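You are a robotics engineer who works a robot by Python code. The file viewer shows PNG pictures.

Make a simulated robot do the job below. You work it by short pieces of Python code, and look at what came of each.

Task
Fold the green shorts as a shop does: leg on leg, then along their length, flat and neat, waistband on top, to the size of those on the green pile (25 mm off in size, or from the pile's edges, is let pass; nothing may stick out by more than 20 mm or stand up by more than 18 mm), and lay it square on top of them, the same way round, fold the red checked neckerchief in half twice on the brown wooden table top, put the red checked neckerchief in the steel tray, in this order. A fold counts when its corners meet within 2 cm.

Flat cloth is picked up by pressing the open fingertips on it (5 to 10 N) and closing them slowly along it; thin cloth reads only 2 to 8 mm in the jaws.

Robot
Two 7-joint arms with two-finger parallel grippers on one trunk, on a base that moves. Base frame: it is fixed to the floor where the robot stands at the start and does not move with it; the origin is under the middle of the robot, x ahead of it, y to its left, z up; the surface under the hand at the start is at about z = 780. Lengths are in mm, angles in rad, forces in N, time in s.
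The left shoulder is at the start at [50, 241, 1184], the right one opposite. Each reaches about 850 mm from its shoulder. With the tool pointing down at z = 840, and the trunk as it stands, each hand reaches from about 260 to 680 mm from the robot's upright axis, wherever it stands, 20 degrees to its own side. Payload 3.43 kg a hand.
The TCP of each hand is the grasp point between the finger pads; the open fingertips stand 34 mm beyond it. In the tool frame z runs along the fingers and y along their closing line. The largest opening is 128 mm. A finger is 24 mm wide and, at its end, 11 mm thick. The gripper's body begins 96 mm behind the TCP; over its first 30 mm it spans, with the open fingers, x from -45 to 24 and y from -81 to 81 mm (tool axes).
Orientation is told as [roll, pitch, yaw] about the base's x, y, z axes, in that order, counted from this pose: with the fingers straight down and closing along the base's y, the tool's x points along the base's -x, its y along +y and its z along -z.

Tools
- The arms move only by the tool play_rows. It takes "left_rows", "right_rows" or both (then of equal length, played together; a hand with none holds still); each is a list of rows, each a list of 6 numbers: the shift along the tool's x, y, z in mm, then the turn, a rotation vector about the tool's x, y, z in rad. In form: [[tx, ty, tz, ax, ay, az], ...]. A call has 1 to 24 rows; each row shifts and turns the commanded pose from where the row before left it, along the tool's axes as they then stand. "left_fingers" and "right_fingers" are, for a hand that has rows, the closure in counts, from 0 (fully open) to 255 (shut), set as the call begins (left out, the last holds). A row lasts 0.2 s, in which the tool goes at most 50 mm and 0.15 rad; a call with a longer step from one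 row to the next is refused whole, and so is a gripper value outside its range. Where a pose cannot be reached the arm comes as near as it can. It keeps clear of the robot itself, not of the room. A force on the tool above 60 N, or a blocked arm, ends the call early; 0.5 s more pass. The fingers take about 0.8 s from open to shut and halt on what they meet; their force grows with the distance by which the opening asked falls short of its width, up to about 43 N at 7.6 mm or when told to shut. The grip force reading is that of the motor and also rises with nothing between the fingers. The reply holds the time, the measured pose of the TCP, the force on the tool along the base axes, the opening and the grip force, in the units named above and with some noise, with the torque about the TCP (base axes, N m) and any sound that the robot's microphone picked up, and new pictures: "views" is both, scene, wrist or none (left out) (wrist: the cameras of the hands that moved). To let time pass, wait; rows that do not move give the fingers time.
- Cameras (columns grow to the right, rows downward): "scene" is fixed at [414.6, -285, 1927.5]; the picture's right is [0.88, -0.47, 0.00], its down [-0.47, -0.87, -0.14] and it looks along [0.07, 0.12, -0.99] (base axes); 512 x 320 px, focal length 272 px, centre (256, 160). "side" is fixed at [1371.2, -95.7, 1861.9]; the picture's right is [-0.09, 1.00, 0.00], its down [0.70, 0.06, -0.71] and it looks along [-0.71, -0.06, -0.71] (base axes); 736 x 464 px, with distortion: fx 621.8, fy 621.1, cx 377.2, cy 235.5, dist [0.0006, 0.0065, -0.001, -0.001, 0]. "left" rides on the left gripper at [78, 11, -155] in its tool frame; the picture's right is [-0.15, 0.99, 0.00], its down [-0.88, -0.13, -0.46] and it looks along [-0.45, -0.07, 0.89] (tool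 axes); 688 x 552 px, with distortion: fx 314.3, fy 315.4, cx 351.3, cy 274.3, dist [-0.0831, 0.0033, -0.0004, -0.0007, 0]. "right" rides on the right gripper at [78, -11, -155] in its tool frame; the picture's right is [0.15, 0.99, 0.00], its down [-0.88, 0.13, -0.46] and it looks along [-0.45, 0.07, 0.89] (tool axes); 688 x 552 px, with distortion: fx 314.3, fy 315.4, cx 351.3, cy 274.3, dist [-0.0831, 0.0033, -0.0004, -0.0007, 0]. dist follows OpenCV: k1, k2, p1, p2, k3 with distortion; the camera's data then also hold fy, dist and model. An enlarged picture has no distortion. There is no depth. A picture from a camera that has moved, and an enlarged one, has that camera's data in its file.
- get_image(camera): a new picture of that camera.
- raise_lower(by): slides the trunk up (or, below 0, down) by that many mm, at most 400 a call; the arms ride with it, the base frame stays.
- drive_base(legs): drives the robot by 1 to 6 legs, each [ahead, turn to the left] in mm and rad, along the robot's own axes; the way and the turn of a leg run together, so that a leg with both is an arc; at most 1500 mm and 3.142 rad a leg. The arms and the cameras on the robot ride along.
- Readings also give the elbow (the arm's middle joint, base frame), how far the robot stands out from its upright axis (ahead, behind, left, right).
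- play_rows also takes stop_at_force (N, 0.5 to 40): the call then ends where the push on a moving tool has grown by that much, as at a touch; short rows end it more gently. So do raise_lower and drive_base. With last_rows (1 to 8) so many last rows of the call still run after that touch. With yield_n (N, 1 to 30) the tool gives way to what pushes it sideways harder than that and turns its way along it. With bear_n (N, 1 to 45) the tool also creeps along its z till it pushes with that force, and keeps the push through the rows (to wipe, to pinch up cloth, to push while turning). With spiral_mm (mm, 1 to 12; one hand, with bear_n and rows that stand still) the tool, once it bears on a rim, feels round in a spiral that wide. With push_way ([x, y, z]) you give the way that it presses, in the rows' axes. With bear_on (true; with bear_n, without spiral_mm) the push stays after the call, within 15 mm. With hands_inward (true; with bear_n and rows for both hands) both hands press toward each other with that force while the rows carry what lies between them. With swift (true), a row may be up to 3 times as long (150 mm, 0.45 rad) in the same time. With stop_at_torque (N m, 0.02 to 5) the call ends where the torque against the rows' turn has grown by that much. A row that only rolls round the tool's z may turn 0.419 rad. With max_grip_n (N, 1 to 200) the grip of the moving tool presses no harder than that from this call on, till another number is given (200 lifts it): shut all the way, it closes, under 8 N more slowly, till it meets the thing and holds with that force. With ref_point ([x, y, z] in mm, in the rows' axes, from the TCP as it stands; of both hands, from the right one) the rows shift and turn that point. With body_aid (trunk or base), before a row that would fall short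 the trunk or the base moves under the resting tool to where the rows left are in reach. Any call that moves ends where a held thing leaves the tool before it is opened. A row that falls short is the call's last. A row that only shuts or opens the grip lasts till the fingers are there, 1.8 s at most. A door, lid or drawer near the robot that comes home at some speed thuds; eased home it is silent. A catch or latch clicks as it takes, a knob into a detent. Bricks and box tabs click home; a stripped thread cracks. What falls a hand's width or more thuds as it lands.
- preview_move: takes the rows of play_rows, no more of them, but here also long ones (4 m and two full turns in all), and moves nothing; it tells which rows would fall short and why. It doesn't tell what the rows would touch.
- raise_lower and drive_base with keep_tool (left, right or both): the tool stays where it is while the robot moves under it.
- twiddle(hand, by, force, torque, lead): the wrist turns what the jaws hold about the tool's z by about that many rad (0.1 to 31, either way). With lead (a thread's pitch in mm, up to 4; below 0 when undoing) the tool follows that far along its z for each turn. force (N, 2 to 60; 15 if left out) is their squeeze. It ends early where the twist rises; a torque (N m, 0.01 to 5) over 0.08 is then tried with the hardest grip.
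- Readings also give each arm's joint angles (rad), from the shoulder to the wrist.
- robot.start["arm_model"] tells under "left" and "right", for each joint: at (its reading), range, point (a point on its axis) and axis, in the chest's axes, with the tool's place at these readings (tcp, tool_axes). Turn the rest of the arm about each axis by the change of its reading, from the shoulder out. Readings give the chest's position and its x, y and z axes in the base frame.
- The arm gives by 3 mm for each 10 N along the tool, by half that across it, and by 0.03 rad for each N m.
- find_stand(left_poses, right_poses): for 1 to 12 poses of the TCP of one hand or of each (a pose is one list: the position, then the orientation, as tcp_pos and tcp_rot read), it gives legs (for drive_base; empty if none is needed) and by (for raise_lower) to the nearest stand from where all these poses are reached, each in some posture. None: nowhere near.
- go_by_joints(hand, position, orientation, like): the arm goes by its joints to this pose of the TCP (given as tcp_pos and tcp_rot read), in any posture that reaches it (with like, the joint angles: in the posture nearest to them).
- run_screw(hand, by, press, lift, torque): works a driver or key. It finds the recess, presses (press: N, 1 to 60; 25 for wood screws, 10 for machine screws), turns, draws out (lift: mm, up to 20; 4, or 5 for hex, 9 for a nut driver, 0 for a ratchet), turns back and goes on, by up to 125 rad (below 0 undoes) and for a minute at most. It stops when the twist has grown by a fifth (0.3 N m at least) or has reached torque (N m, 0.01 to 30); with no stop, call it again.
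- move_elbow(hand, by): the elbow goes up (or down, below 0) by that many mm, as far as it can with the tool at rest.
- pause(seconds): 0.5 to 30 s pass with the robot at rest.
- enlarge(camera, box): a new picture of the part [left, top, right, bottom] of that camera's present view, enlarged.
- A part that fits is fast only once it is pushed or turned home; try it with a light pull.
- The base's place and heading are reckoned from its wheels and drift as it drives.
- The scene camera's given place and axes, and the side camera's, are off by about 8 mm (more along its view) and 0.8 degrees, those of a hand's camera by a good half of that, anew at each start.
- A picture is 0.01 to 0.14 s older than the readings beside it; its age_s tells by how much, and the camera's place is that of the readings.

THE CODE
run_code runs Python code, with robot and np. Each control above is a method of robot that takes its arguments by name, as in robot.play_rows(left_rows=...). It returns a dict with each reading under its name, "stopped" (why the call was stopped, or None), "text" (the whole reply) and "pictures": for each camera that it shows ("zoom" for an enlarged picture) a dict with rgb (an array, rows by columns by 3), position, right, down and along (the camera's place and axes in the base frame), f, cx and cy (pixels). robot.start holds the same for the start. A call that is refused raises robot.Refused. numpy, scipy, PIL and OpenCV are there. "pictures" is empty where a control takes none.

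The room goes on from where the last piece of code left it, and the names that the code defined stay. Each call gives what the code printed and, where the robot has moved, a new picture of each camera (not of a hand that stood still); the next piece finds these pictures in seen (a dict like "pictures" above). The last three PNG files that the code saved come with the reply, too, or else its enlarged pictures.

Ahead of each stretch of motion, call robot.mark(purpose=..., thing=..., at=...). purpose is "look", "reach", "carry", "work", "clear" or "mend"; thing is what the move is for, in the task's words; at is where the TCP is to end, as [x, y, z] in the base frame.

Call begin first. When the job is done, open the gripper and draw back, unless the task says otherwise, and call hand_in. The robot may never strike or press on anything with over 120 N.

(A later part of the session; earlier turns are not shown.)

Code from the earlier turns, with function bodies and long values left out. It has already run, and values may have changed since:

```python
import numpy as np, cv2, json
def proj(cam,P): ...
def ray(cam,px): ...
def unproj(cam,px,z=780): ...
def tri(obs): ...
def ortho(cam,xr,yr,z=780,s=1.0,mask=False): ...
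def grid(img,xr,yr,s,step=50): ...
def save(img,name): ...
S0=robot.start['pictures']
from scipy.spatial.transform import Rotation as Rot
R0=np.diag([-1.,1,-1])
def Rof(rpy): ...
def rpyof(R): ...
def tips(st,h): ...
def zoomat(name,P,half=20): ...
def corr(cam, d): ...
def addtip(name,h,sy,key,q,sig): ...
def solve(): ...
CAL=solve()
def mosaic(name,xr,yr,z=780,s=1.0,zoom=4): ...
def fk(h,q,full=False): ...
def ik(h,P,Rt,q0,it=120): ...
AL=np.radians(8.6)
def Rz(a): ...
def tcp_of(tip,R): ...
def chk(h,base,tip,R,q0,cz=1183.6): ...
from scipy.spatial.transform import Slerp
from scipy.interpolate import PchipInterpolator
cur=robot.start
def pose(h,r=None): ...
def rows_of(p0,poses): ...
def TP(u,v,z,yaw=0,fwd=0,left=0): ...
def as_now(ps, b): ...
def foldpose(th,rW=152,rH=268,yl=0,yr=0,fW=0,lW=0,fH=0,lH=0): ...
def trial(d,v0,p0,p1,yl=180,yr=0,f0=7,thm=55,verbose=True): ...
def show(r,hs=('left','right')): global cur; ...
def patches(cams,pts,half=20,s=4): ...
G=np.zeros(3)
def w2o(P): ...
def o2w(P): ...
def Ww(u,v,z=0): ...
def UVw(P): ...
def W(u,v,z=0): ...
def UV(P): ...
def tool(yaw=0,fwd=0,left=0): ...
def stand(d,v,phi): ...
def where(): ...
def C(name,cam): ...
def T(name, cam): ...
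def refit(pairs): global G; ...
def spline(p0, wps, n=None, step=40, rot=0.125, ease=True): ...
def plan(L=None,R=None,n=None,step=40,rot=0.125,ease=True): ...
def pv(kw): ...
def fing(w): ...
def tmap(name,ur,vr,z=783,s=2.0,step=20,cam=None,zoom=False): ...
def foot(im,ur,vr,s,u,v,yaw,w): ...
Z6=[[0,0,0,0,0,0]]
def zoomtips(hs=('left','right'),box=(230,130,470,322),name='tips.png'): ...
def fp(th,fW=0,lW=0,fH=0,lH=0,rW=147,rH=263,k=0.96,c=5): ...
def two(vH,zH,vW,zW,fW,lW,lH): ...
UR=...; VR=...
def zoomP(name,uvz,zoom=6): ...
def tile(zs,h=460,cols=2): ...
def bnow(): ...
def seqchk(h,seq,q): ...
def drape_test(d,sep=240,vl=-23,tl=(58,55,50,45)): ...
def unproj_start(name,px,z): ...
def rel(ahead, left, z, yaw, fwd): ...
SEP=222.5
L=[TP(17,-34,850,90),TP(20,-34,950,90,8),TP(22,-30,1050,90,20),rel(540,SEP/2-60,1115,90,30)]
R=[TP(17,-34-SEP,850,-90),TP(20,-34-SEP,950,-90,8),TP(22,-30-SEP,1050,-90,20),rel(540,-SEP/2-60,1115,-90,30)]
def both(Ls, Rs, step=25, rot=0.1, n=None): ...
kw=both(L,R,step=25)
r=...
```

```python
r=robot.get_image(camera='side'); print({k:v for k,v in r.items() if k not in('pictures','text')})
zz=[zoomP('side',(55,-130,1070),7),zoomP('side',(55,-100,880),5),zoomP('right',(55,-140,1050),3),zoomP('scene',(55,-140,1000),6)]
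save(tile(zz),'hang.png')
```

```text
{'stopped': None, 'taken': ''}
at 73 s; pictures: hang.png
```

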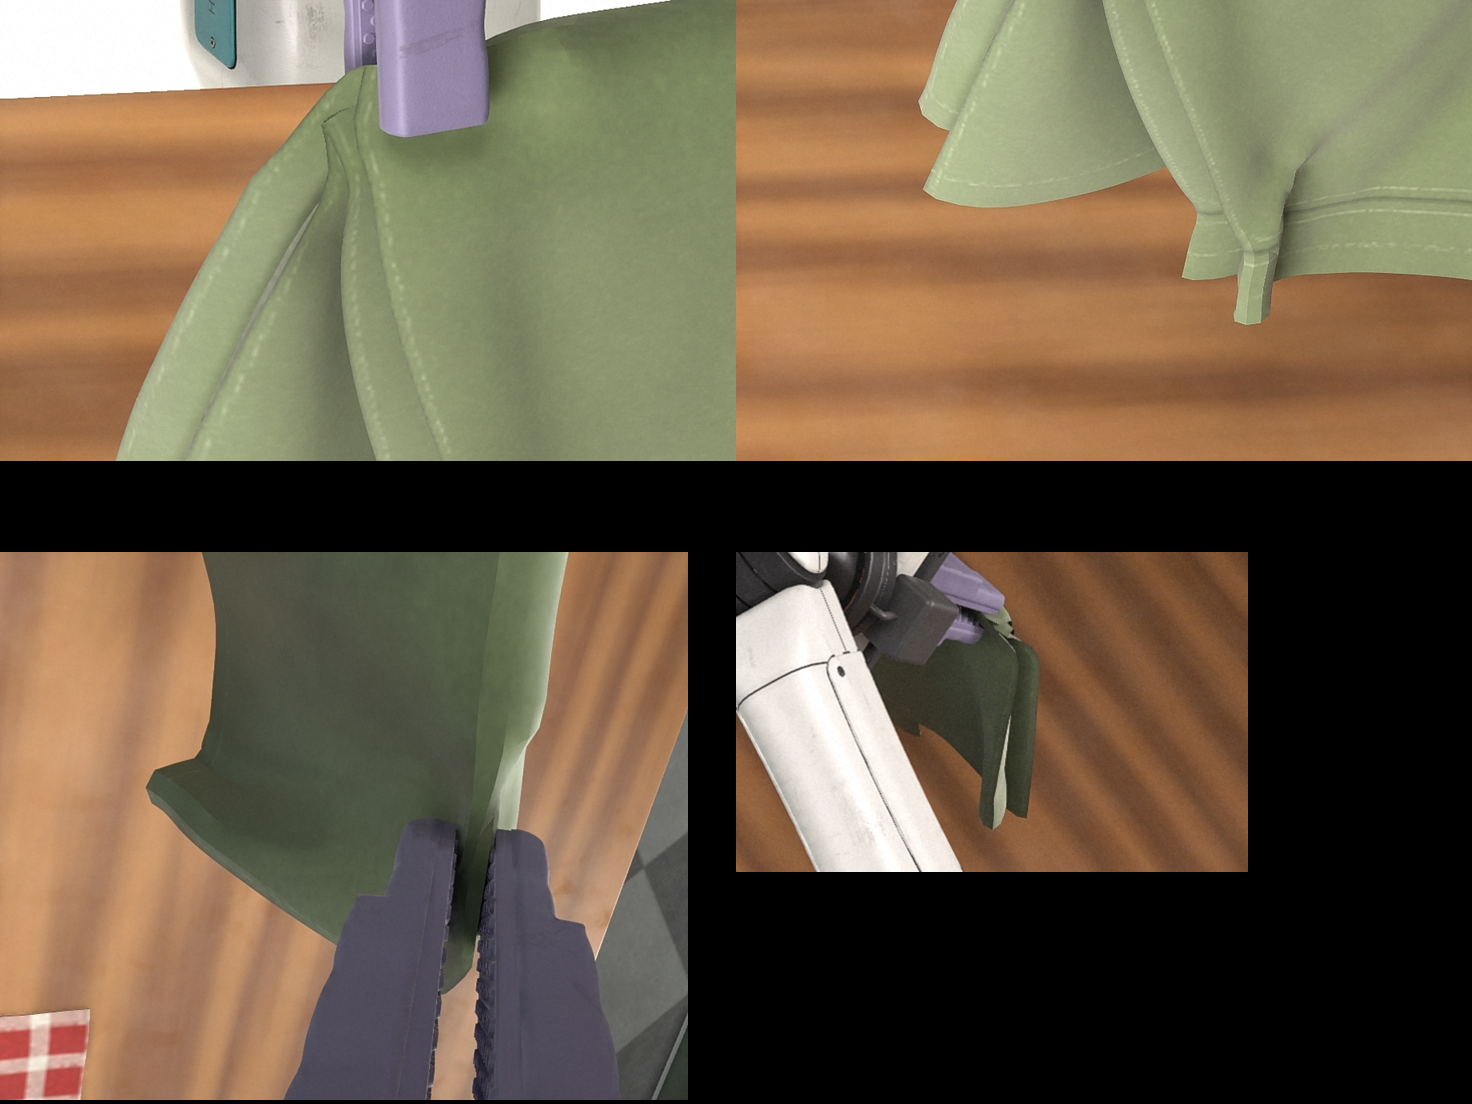

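```python
r=robot.pause(seconds=0.5); show(r)
zz=[zoomP('side',(55,-130,1070),10),zoomP('scene',(55,-140,1090),10)]
save(tile(zz),'hang.png')
```

```text
t 73.5 stopped None base [64.1, 115.3, 0.31] chest z 1185.1
  left tip uvz [  21.8   93.7 1110.9] zaxis [ 0.48  0.08 -0.87] F [-2.4 -2.  -0.6] w 10.8 g 42.4 q [ 1.95  0.37 -1.51  1.68 -1.7   1.59 -0.27]
  right tip uvz [  56.  -126.9 1110.2] zaxis [ 0.49  0.08 -0.87] F [ 1.1  0.3 -2.8] w 7.0 g 37.9 q [ 1.73  0.7  -1.24  1.85 -1.81  1.73 -0.48]
at 74 s; pictures: scene, side, hang.png
```

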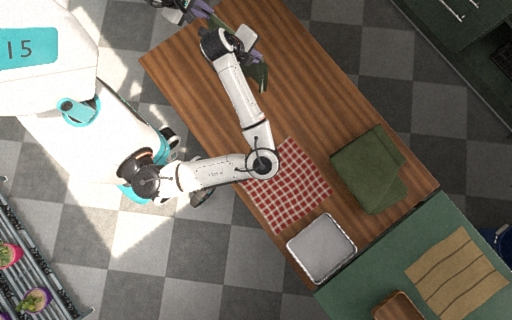

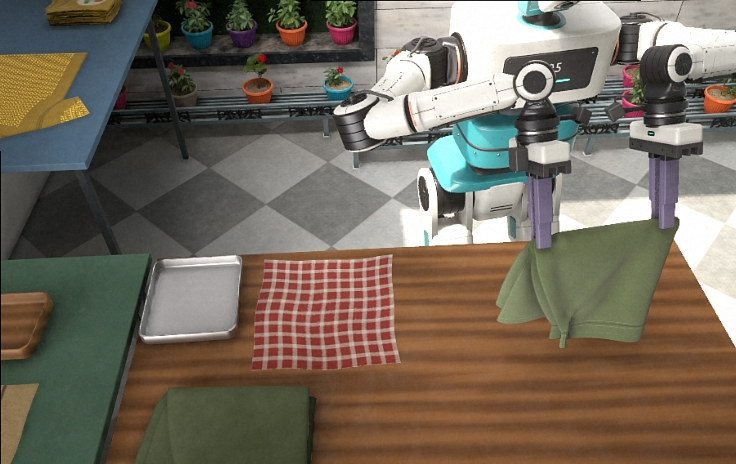

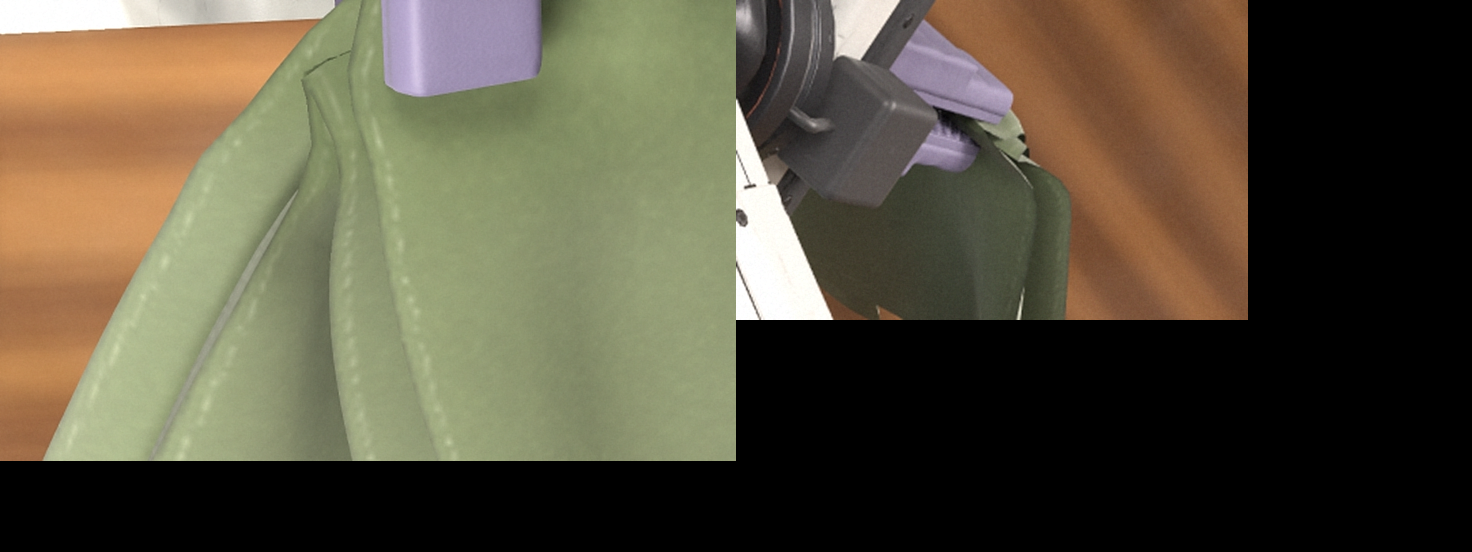

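```python
legs=[[-110,np.radians(-60)],[60,np.radians(-39.3)],[476,0],[185,np.radians(87.5)]]
d_,v_,p_=where(); u_=-276-d_; p_=np.radians(p_)
for s,a in legs:
    for k in range(50):
        p_+=a/100; u_+=s/50*np.cos(p_); v_+=s/50*np.sin(p_); p_+=a/100
    print(round(-276-u_),round(v_),round(np.degrees(p_),1))
robot.mark(purpose='carry',thing='green shorts',at=list(TP(122,-567,822,90,45)[0]))
r=robot.drive_base(legs=[[float(s),float(a)] for s,a in legs]); show(r); print(where())
```

```text
327 -8 -50.7
307 -63 -90.0
307 -539 -90.0
191 -660 -2.5
t 85.0 stopped None base [204.2, -498.1, 0.069] chest z 1185.1
  left tip uvz [  87.6 -662.6 1110.7] zaxis [ 0.49 -0.04 -0.87] F [-0.4 -0.3 -0.1] w 8.6 g 40.9 q [ 1.94  0.37 -1.51  1.68 -1.7   1.59 -0.27]
  right tip uvz [  68.8 -885.  1110.4] zaxis [ 0.49 -0.04 -0.87] F [ 0.  -1.2 -4.3] w 6.0 g 33.4 q [ 1.73  0.7  -1.24  1.85 -1.81  1.74 -0.48]
[ 180.19 -672.1    -4.53]
at 85 s; pictures: scene, right, left, side
```

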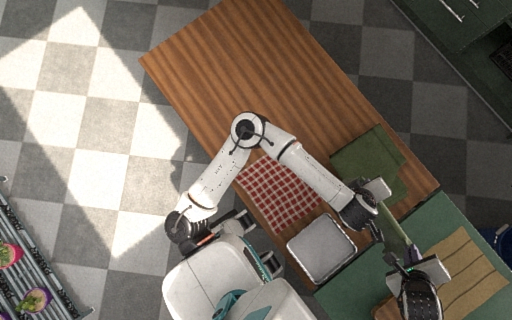

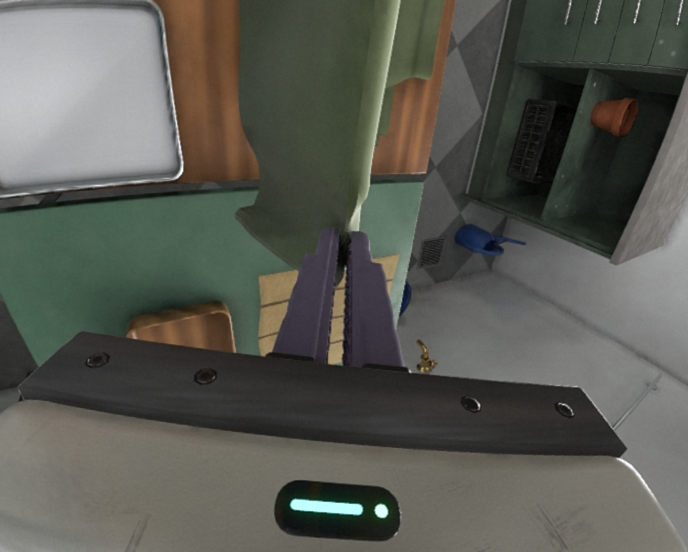

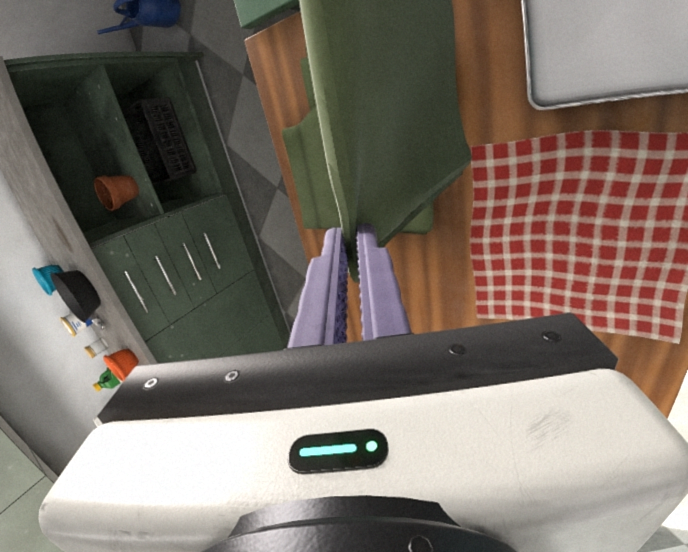

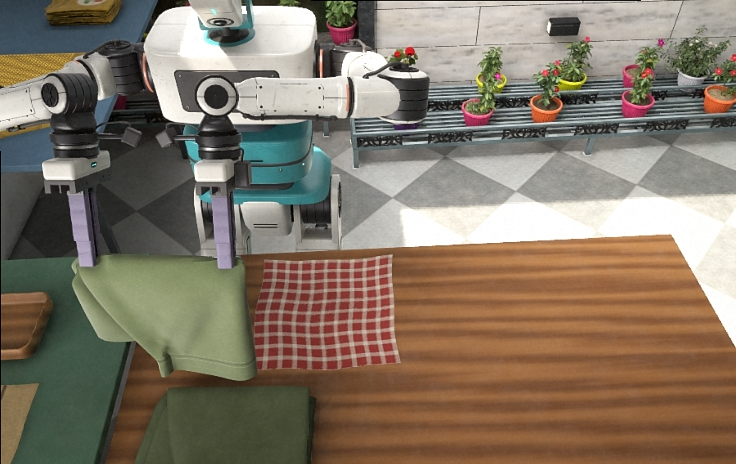

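```python
cl=C('left',seen['left'])
prs=[((701.9,-409.5),unproj(cl,(471.5,146.5),780)[:2]),((658.3,-110.6),unproj(cl,(477.5,318.5),780)[:2]),((357.9,-148.4),unproj(cl,(679.5,341.5),780)[:2])]
print(prs); refit(prs); print(where())
PA=np.radians(-2.5)
def onpile(u,z,tilt,dv=0):
    R=[Rz(AL+G[2]+PA)@Rot.from_euler('y',-np.radians(tilt)).as_matrix()@Rz(np.radians(y))@R0 for y in(90,-90)]
    v=-568+dv+(u-117)*np.tan(np.radians(-2.0))
    a=W(u,v,z); b=a+Rz(AL+G[2]+PA)@np.array([0,-SEP,0])
    return (tcp_of(a,R[0]),R[0]),(tcp_of(b,R[1]),R[1])
wp=[onpile(260,1112,46,-30),onpile(395,1098,60),onpile(412,1075,62),onpile(400,1055,60)]
kw=both([p[0] for p in wp],[p[1] for p in wp],step=26)
if pv(kw):
    r=robot.play_rows(**kw); show(r)
    zz=[zoomP('side',(330,-680,950),2.5),zoomP('scene',(380,-680,850),3)]
    save(tile(zz),'hang.png')
```

```text
[((701.9, -409.5), array([ 724.73, -422.63])), ((658.3, -110.6), array([ 685.3 , -124.43])), ((357.9, -148.4), array([ 386.92, -164.2 ]))]
G [27.29 -9.28] -0.31 res [ 2.8 -1.6 -0.3 -0.7 -2.5  2.3]
[ 203.36 -655.54   -4.34]
preview 18 rows 28.8 0.048 right hand would fall short: row 15, 16 (row 15: the arm is stretched; short by 6.0 mm and 0.017 rad; no clear posture reaches the last pose from here; it does with the base 100.0 mm ahead and 0.0 to the left; with body_aid the robot looks for a place from which the rows are in reach)
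at 86 s; pictures: scene, side
```

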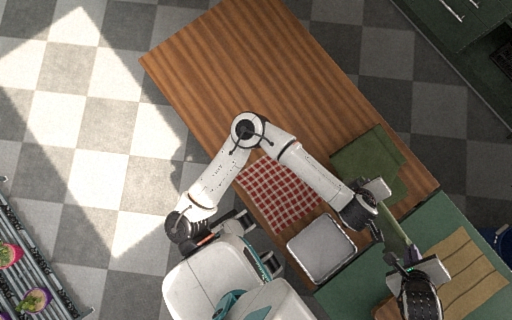

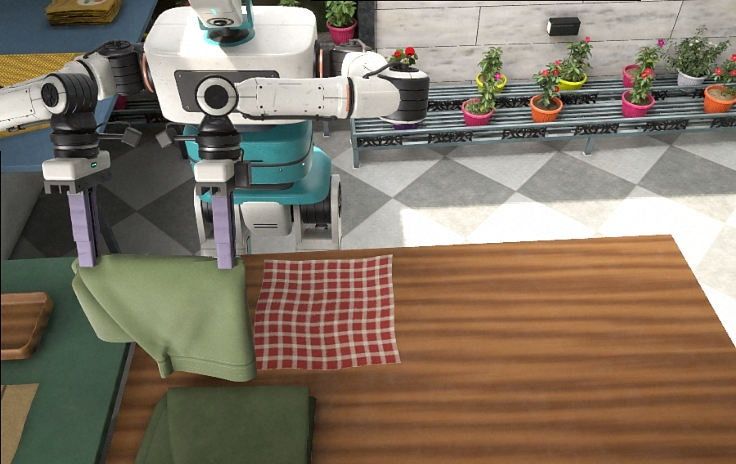

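```python
cs=T('side',seen['side'])
for h,px in(('left',(224,268)),('right',(87,266.5))):
    P,R=pose(h); sgn=-1 if h=='left' else 1
    e=UV(P+34*R[:,2]+sgn*(cur[h+'_width']/2+10)*R[:,1]); print(h,e,unproj(cs,px,e[2])-e)
wp=[onpile(260,1112,48,-30),onpile(390,1098,63),onpile(405,1075,66),onpile(395,1055,64)]
kw=both([p[0] for p in wp],[p[1] for p in wp],step=26)
if pv(kw):
    r=robot.play_rows(**kw); show(r)
    zz=[zoomP('side',(330,-680,950),2.5),zoomP('scene',(380,-680,850),3)]
    save(tile(zz),'hang.png')
```

```text
left [  76.82 -645.07 1117.81] [-0.37 -3.4   0.  ]
right [  57.63 -867.56 1116.87] [ 0.97 -0.09  0.  ]
preview 18 rows 28.5 0.052 every row is in reach
t 90.7 stopped None base [204.3, -498.1, 0.069] chest z 1185.1
  left tip uvz [ 395.1 -577.1 1055.7] zaxis [ 0.9  -0.04 -0.44] F [-1.8  0.3 -1.7] w 8.2 g 39.5 q [ 1.59  0.17 -1.69  0.72 -2.36  0.68 -0.53]
  right tip uvz [ 384.6 -799.4 1055.7] zaxis [ 0.9  -0.05 -0.44] F [ 1.8 -1.3 -5.2] w 5.6 g 31.6 q [ 1.52 -0.02 -1.45  0.48 -2.44  0.66 -0.72]
at 91 s; pictures: scene, right, left, side, hang.png
```

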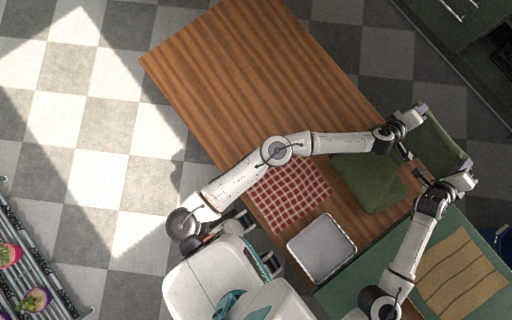

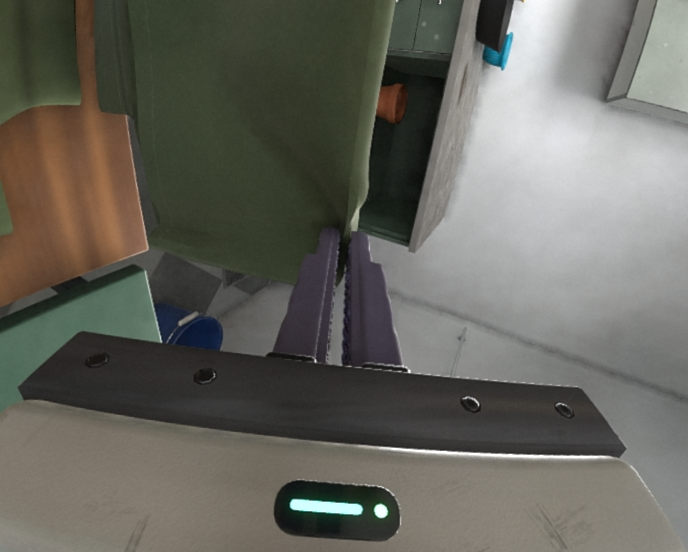

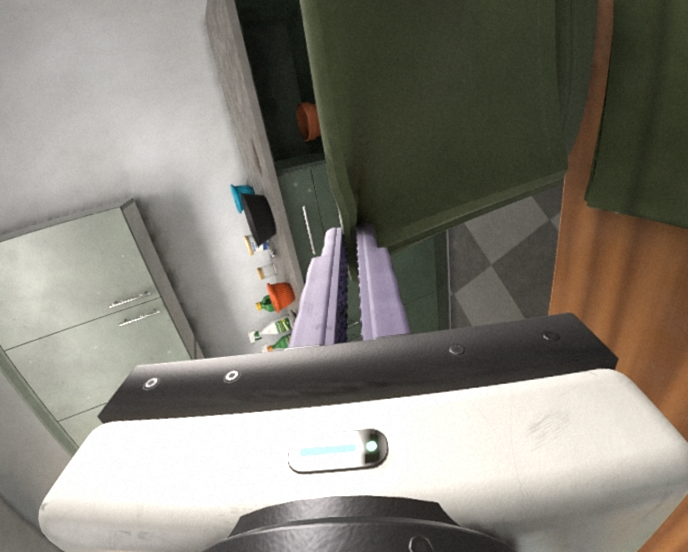

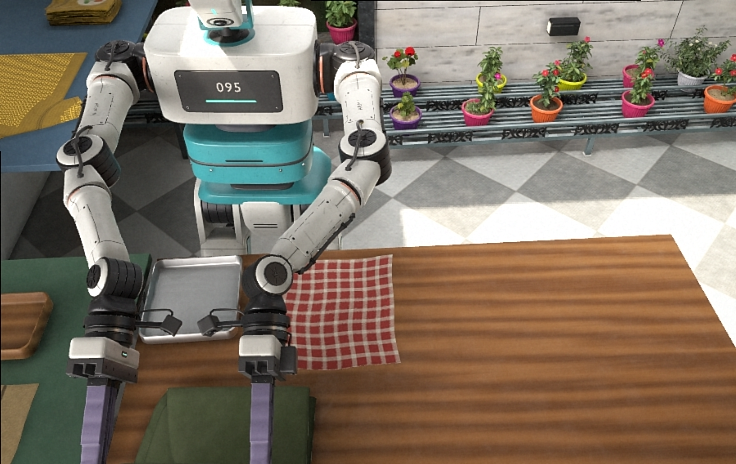

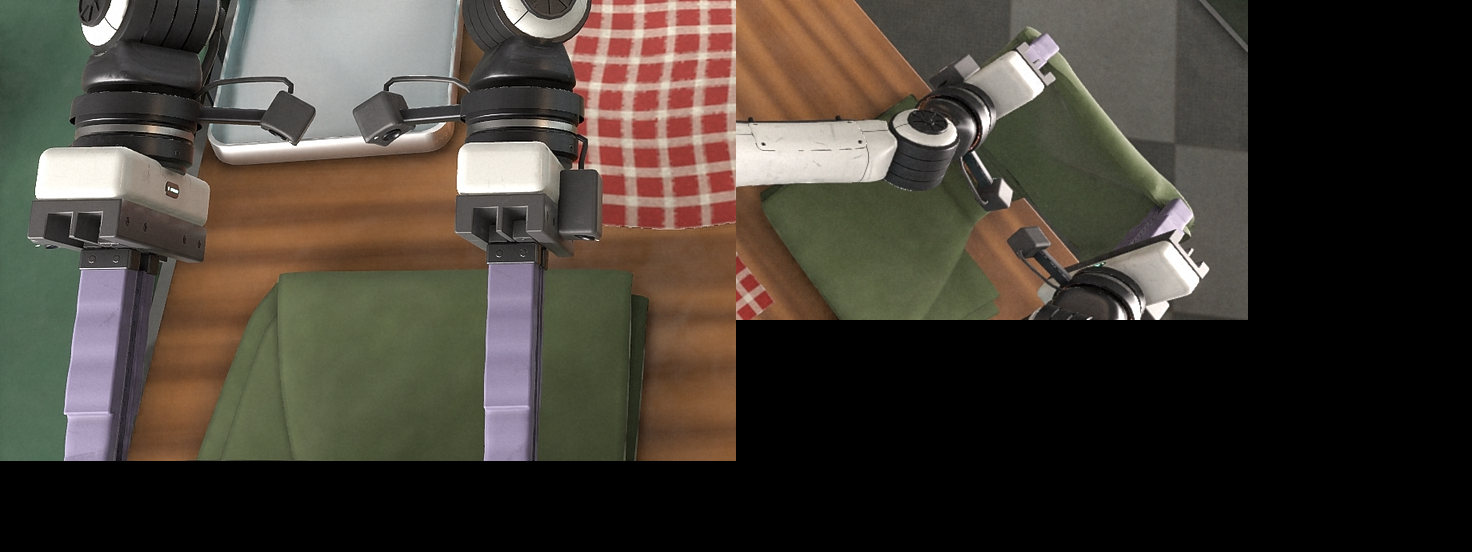

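```python
wp=[onpile(362,1040,62),onpile(320,1002,59),onpile(258,958,55)]
kw=both([p[0] for p in wp],[p[1] for p in wp],step=20)
if pv(kw):
    r=robot.play_rows(**kw); show(r)
    zz=[zoomP('scene',(300,-680,830),3.5),zoomP('side',(230,-680,880),3)]
    save(tile(zz),'hang.png')
```

```text
preview 10 rows 20.8 0.019 every row is in reach
t 95.2 stopped None base [204.3, -498.1, 0.069] chest z 1185.4
  left tip uvz [ 258.1 -572.7  957.4] zaxis [ 0.82 -0.03 -0.57] F [-2.2 -0.7  1.4] w 8.2 g 39.7 q [ 1.54  0.47 -1.76  1.48 -2.56  1.02 -0.14]
  right tip uvz [ 249.3 -795.5  957.6] zaxis [ 0.82 -0.03 -0.57] F [ 2.   0.3 -2.6] w 5.6 g 31.6 q [ 1.38  0.38 -1.52  1.39 -2.63  1.05 -0.32]
at 95 s; pictures: scene, right, left, side, hang.png
```

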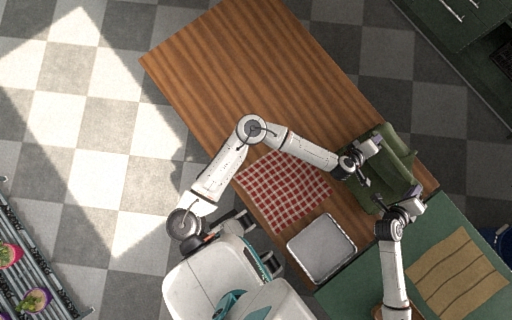

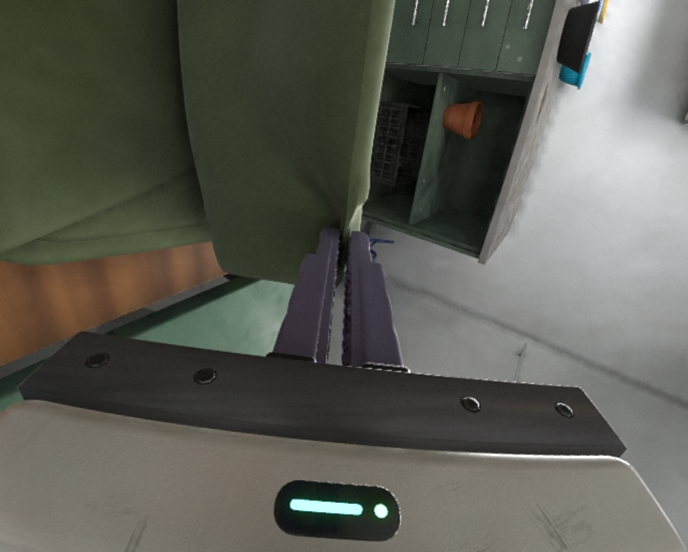

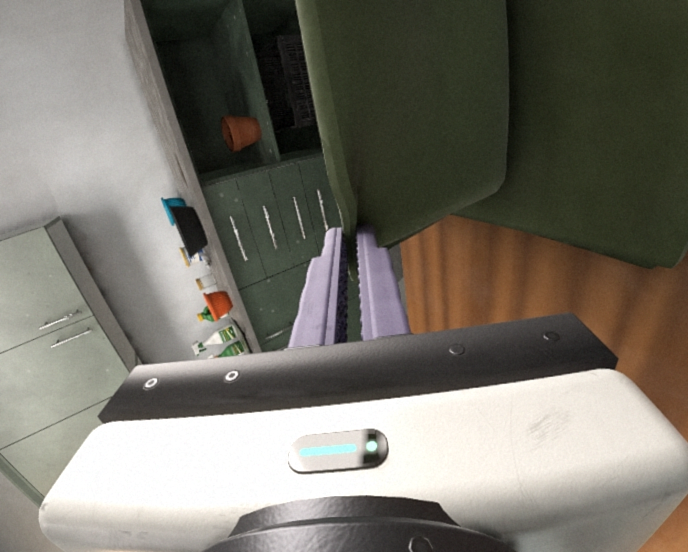

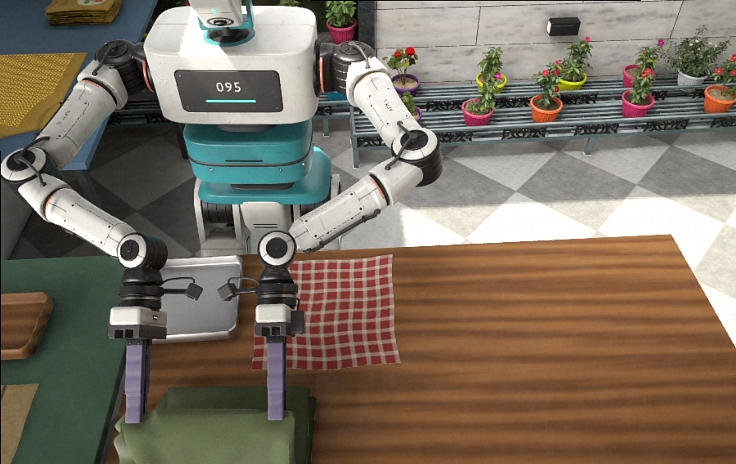

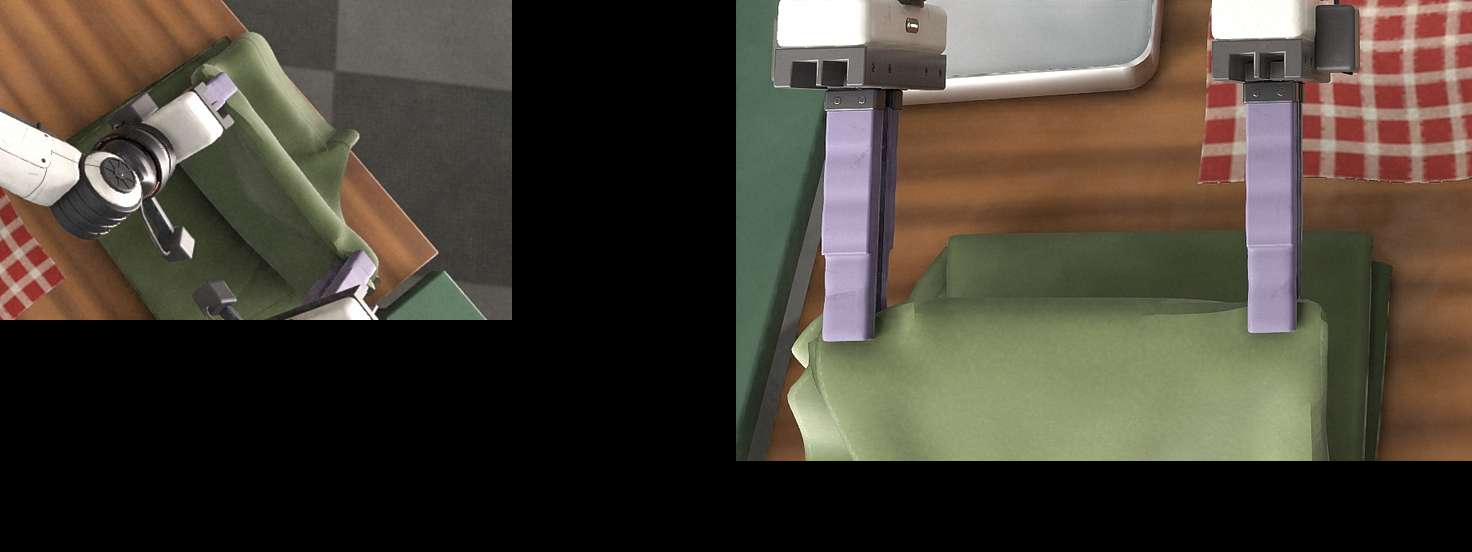

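```python
wp=[onpile(203,910,51),onpile(150,852,47)]
kw=both([p[0] for p in wp],[p[1] for p in wp],step=20)
if pv(kw):
    r=robot.play_rows(**kw); show(r)
    UP=(50,450);VP=(-900,-490)
    pile=np.array([(110.5,-536.6),(95.8,-807.4),(140,-838),(280.6,-849.5),(284,-826),(292,-757),(365.6,-736),(380.3,-545)])
    def pmap(name,z=815,s=1.8,zoom=5):
        im=tmap(name,UP,VP,z,s,50,zoom=zoom)
        cv2.polylines(im,[np.stack([(VP[1]-pile[:,1])*s,(UP[1]-pile[:,0])*s],1).astype(np.int32)],True,(255,60,60),1); return im
    save(np.hstack([pmap('scene'),pmap('side',zoom=3)]),'map.png')
```

```text
preview 9 rows 20.3 0.021 every row is in reach
t 97.7 stopped None base [204.3, -498.1, 0.069] chest z 1185.1
  left tip uvz [ 149.  -569.2  852.9] zaxis [ 0.73 -0.04 -0.68] F [-0.4  1.5  0.7] w 8.4 g 39.7 q [ 1.41  0.57 -1.84  1.77 -2.66  1.14  0.04]
  right tip uvz [ 139.5 -792.   852.1] zaxis [ 0.73 -0.04 -0.69] F [ 1.   0.2 -2. ] w 5.6 g 31.6 q [ 1.22  0.48 -1.59  1.69 -2.72  1.21 -0.15]
at 98 s; pictures: scene, right, left, side, map.png
```

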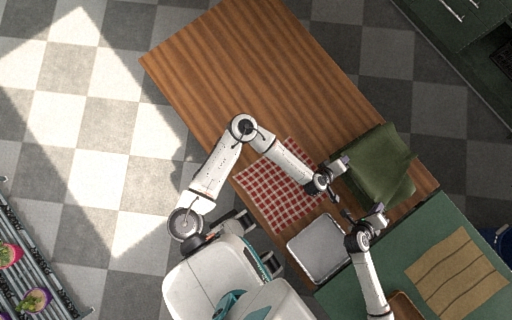

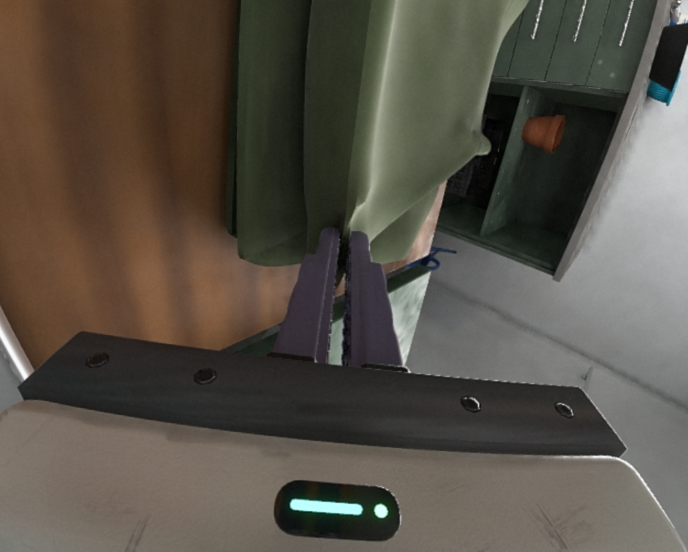

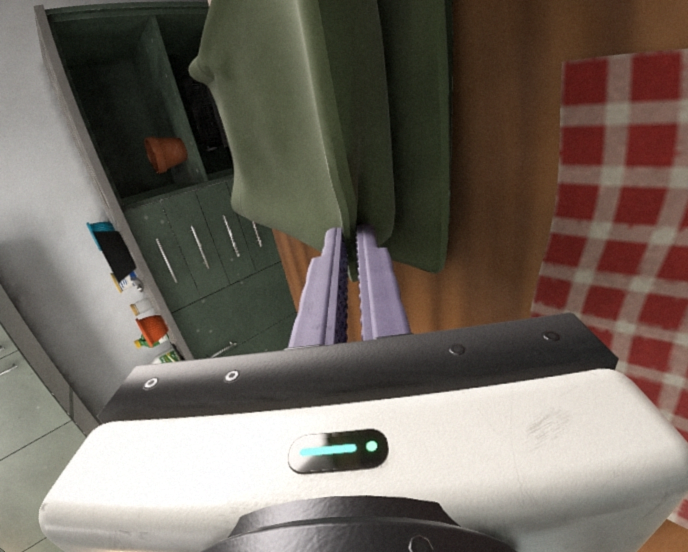

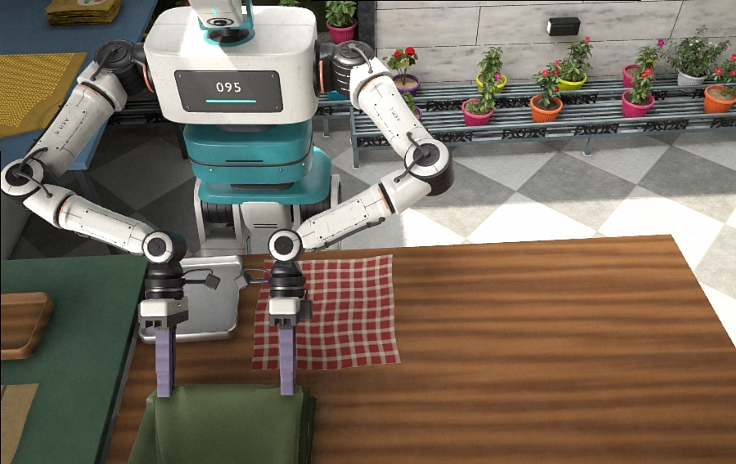

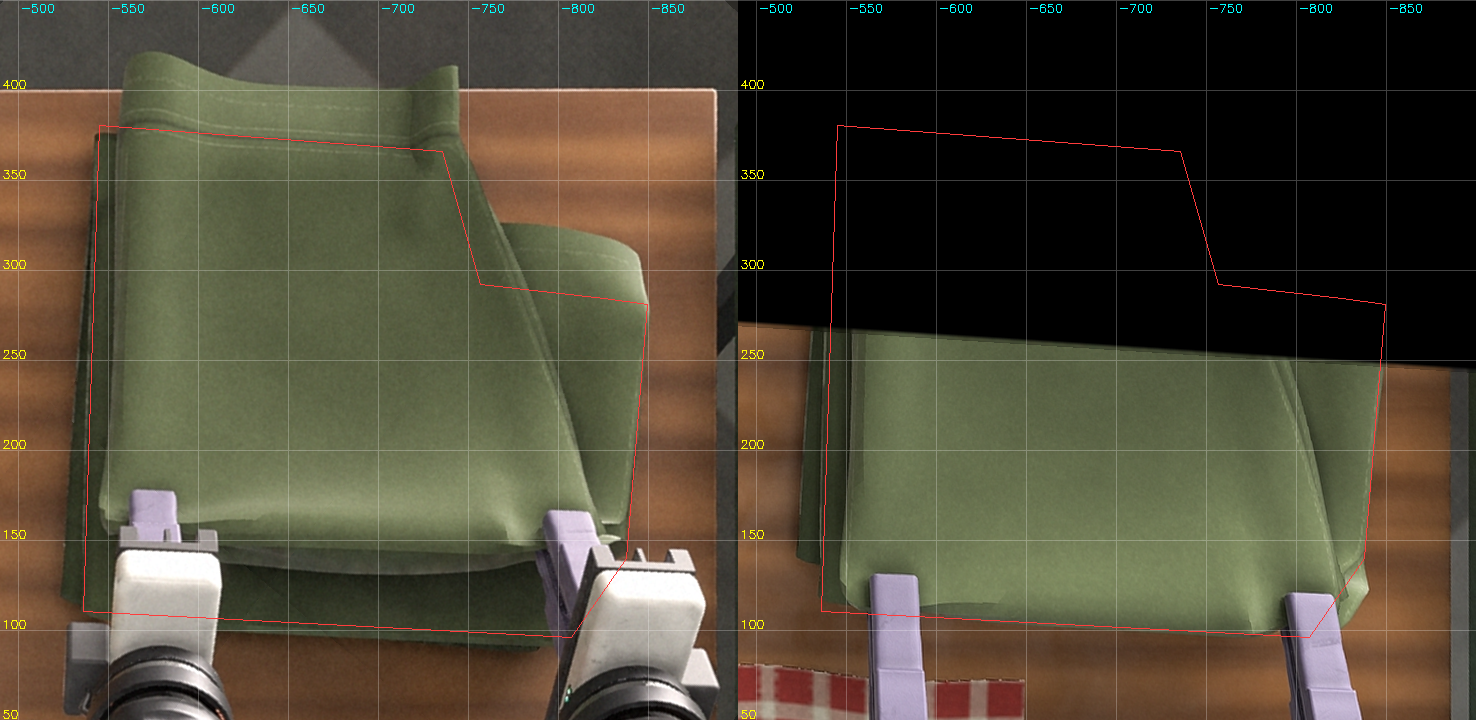

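```python
wp=[onpile(132,836,46,4),onpile(117,825,45,7)]
kw=both([p[0] for p in wp],[p[1] for p in wp],n=5)
if pv(kw):
    r=robot.play_rows(**kw); show(r)
    save(np.hstack([pmap('scene'),pmap('side',zoom=3)]),'map.png')
```

```text
preview 5 rows 10.4 0.009 every row is in reach
t 100.0 stopped None base [204.3, -498.1, 0.069] chest z 1185.1
  left tip uvz [ 117.2 -561.5  825.1] zaxis [ 0.71 -0.03 -0.71] F [-0.5  2.  -1.6] w 8.4 g 39.9 q [ 1.35  0.59 -1.86  1.83 -2.71  1.18  0.1 ]
  right tip uvz [ 107.5 -782.8  825.1] zaxis [ 0.71 -0.03 -0.7 ] F [ 3.2 -1.3 -1.6] w 5.6 g 31.9 q [ 1.16  0.49 -1.62  1.75 -2.77  1.24 -0.09]
at 100 s; pictures: scene, right, left, side, map.png
```

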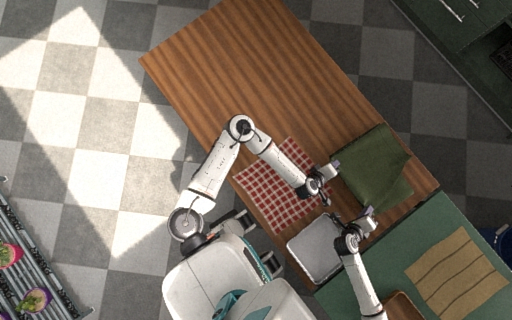

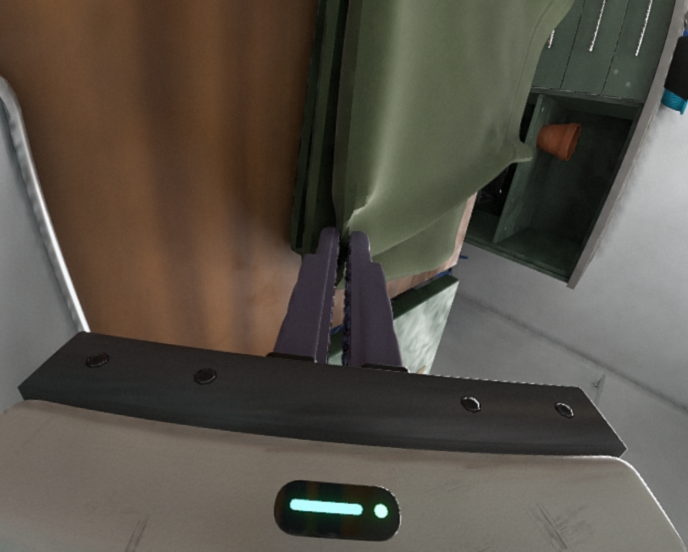

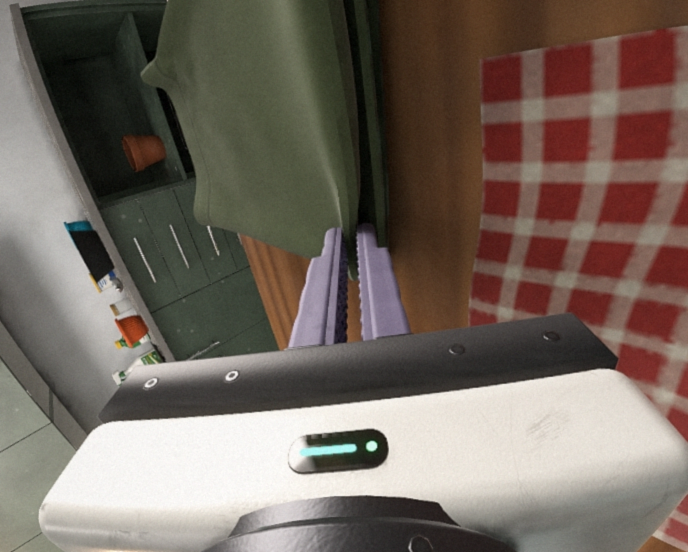

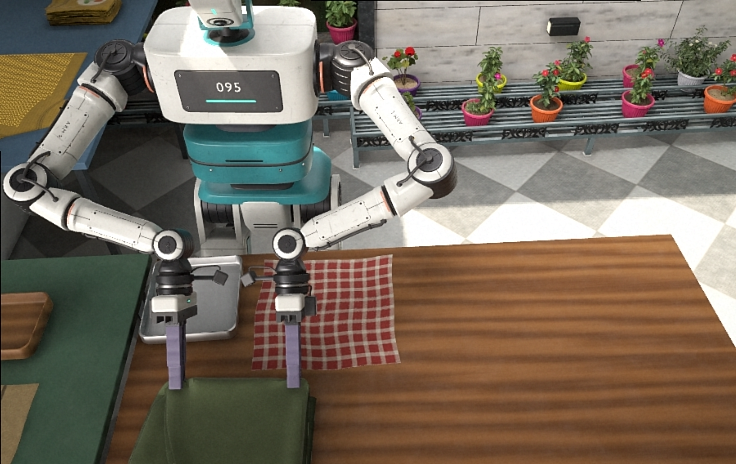

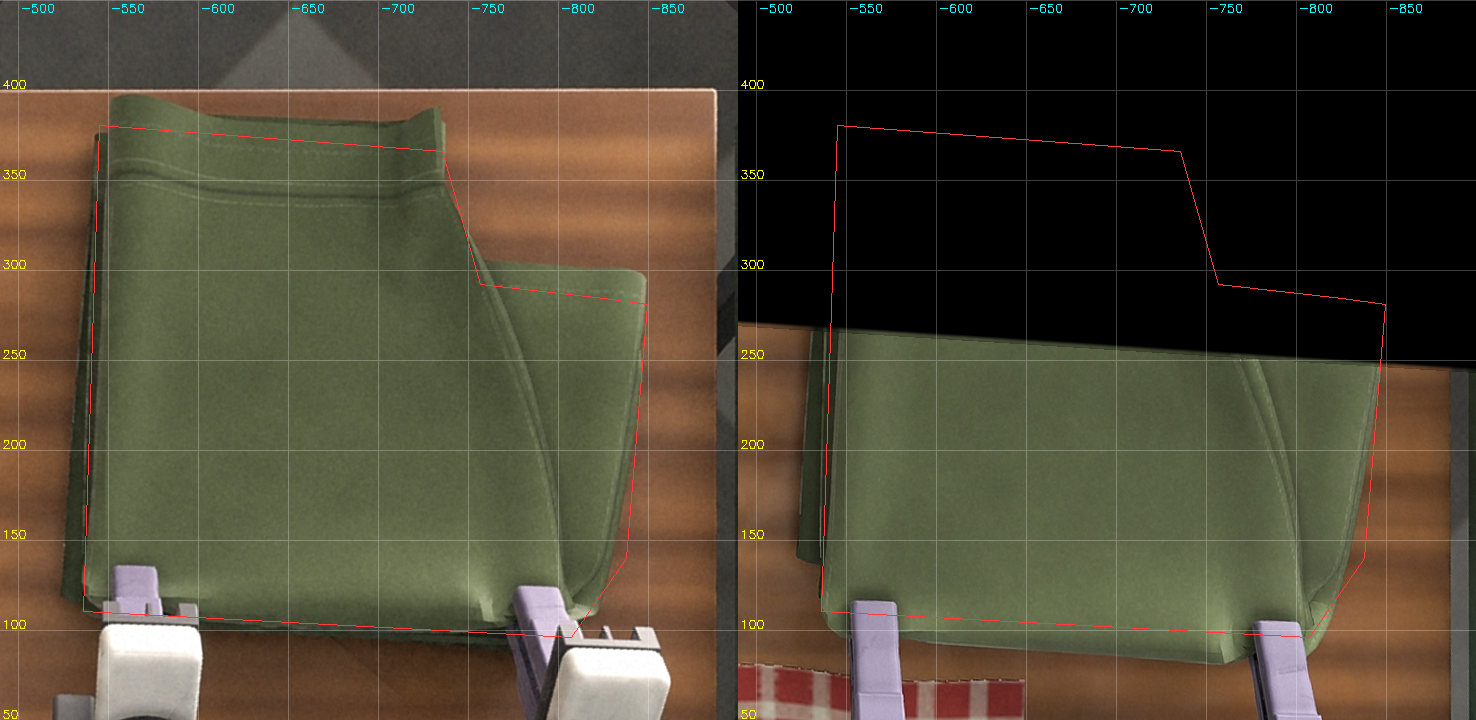

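```python
pl,pr=onpile(111,822,45,7); pr=(pr[0]+W(-2,0,0)-W(0,0,0),pr[1])
r=robot.play_rows(**both([pl],[pr],n=2)); show(r)
robot.mark(purpose='clear',thing='green shorts',at=list(onpile(60,880,45,7)[0][0]))
back=Z6*3+[[0,0,-8,0,0,0],[0,0,-16,0,0,0],[0,0,-20,0,0,0],[0,0,-16,0,0,0]]
r=robot.play_rows(left_rows=back,right_rows=back,left_fingers=fing(36),right_fingers=fing(36)); show(r)
save(np.hstack([pmap('scene'),pmap('side',zoom=3)]),'map.png')
zz=[zoomP('left',(350,-640,825),2.5),zoomP('right',(350,-640,825),2.5),zoomP('left',(360,-730,830),6),zoomP('right',(360,-730,830),6)]
save(tile(zz),'corners.png')
```

```text
t 100.8 stopped None base [204.3, -498.1, 0.069] chest z 1185.1
  left tip uvz [ 111.2 -560.7  822.3] zaxis [ 0.71 -0.04 -0.71] F [-0.4  1.  -0.4] w 8.4 g 40.2 q [ 1.35  0.6  -1.87  1.85 -2.73  1.18  0.11]
  right tip uvz [  99.8 -782.7  822.2] zaxis [ 0.71 -0.03 -0.71] F [5.3 2.  0. ] w 5.6 g 31.7 q [ 1.15  0.5  -1.62  1.77 -2.78  1.26 -0.08]
t 103.9 stopped None base [204.3, -498.1, 0.069] chest z 1185.8
  left tip uvz [  68.2 -558.8  863.7] zaxis [ 0.71 -0.04 -0.71] F [-0.9  1.2 -0.3] w 36.2 g 0.1 q [ 1.41  0.66 -1.86  2.08 -2.69  1.33  0.14]
  right tip uvz [  56.5 -781.3  864.5] zaxis [ 0.7  -0.04 -0.71] F [ 2.4 -0.7 -3.4] w 35.6 g 0.0 q [ 1.19  0.55 -1.59  2.   -2.74  1.43 -0.06]
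at 104 s; pictures: scene, right, left, side, map.png, corners.png
```

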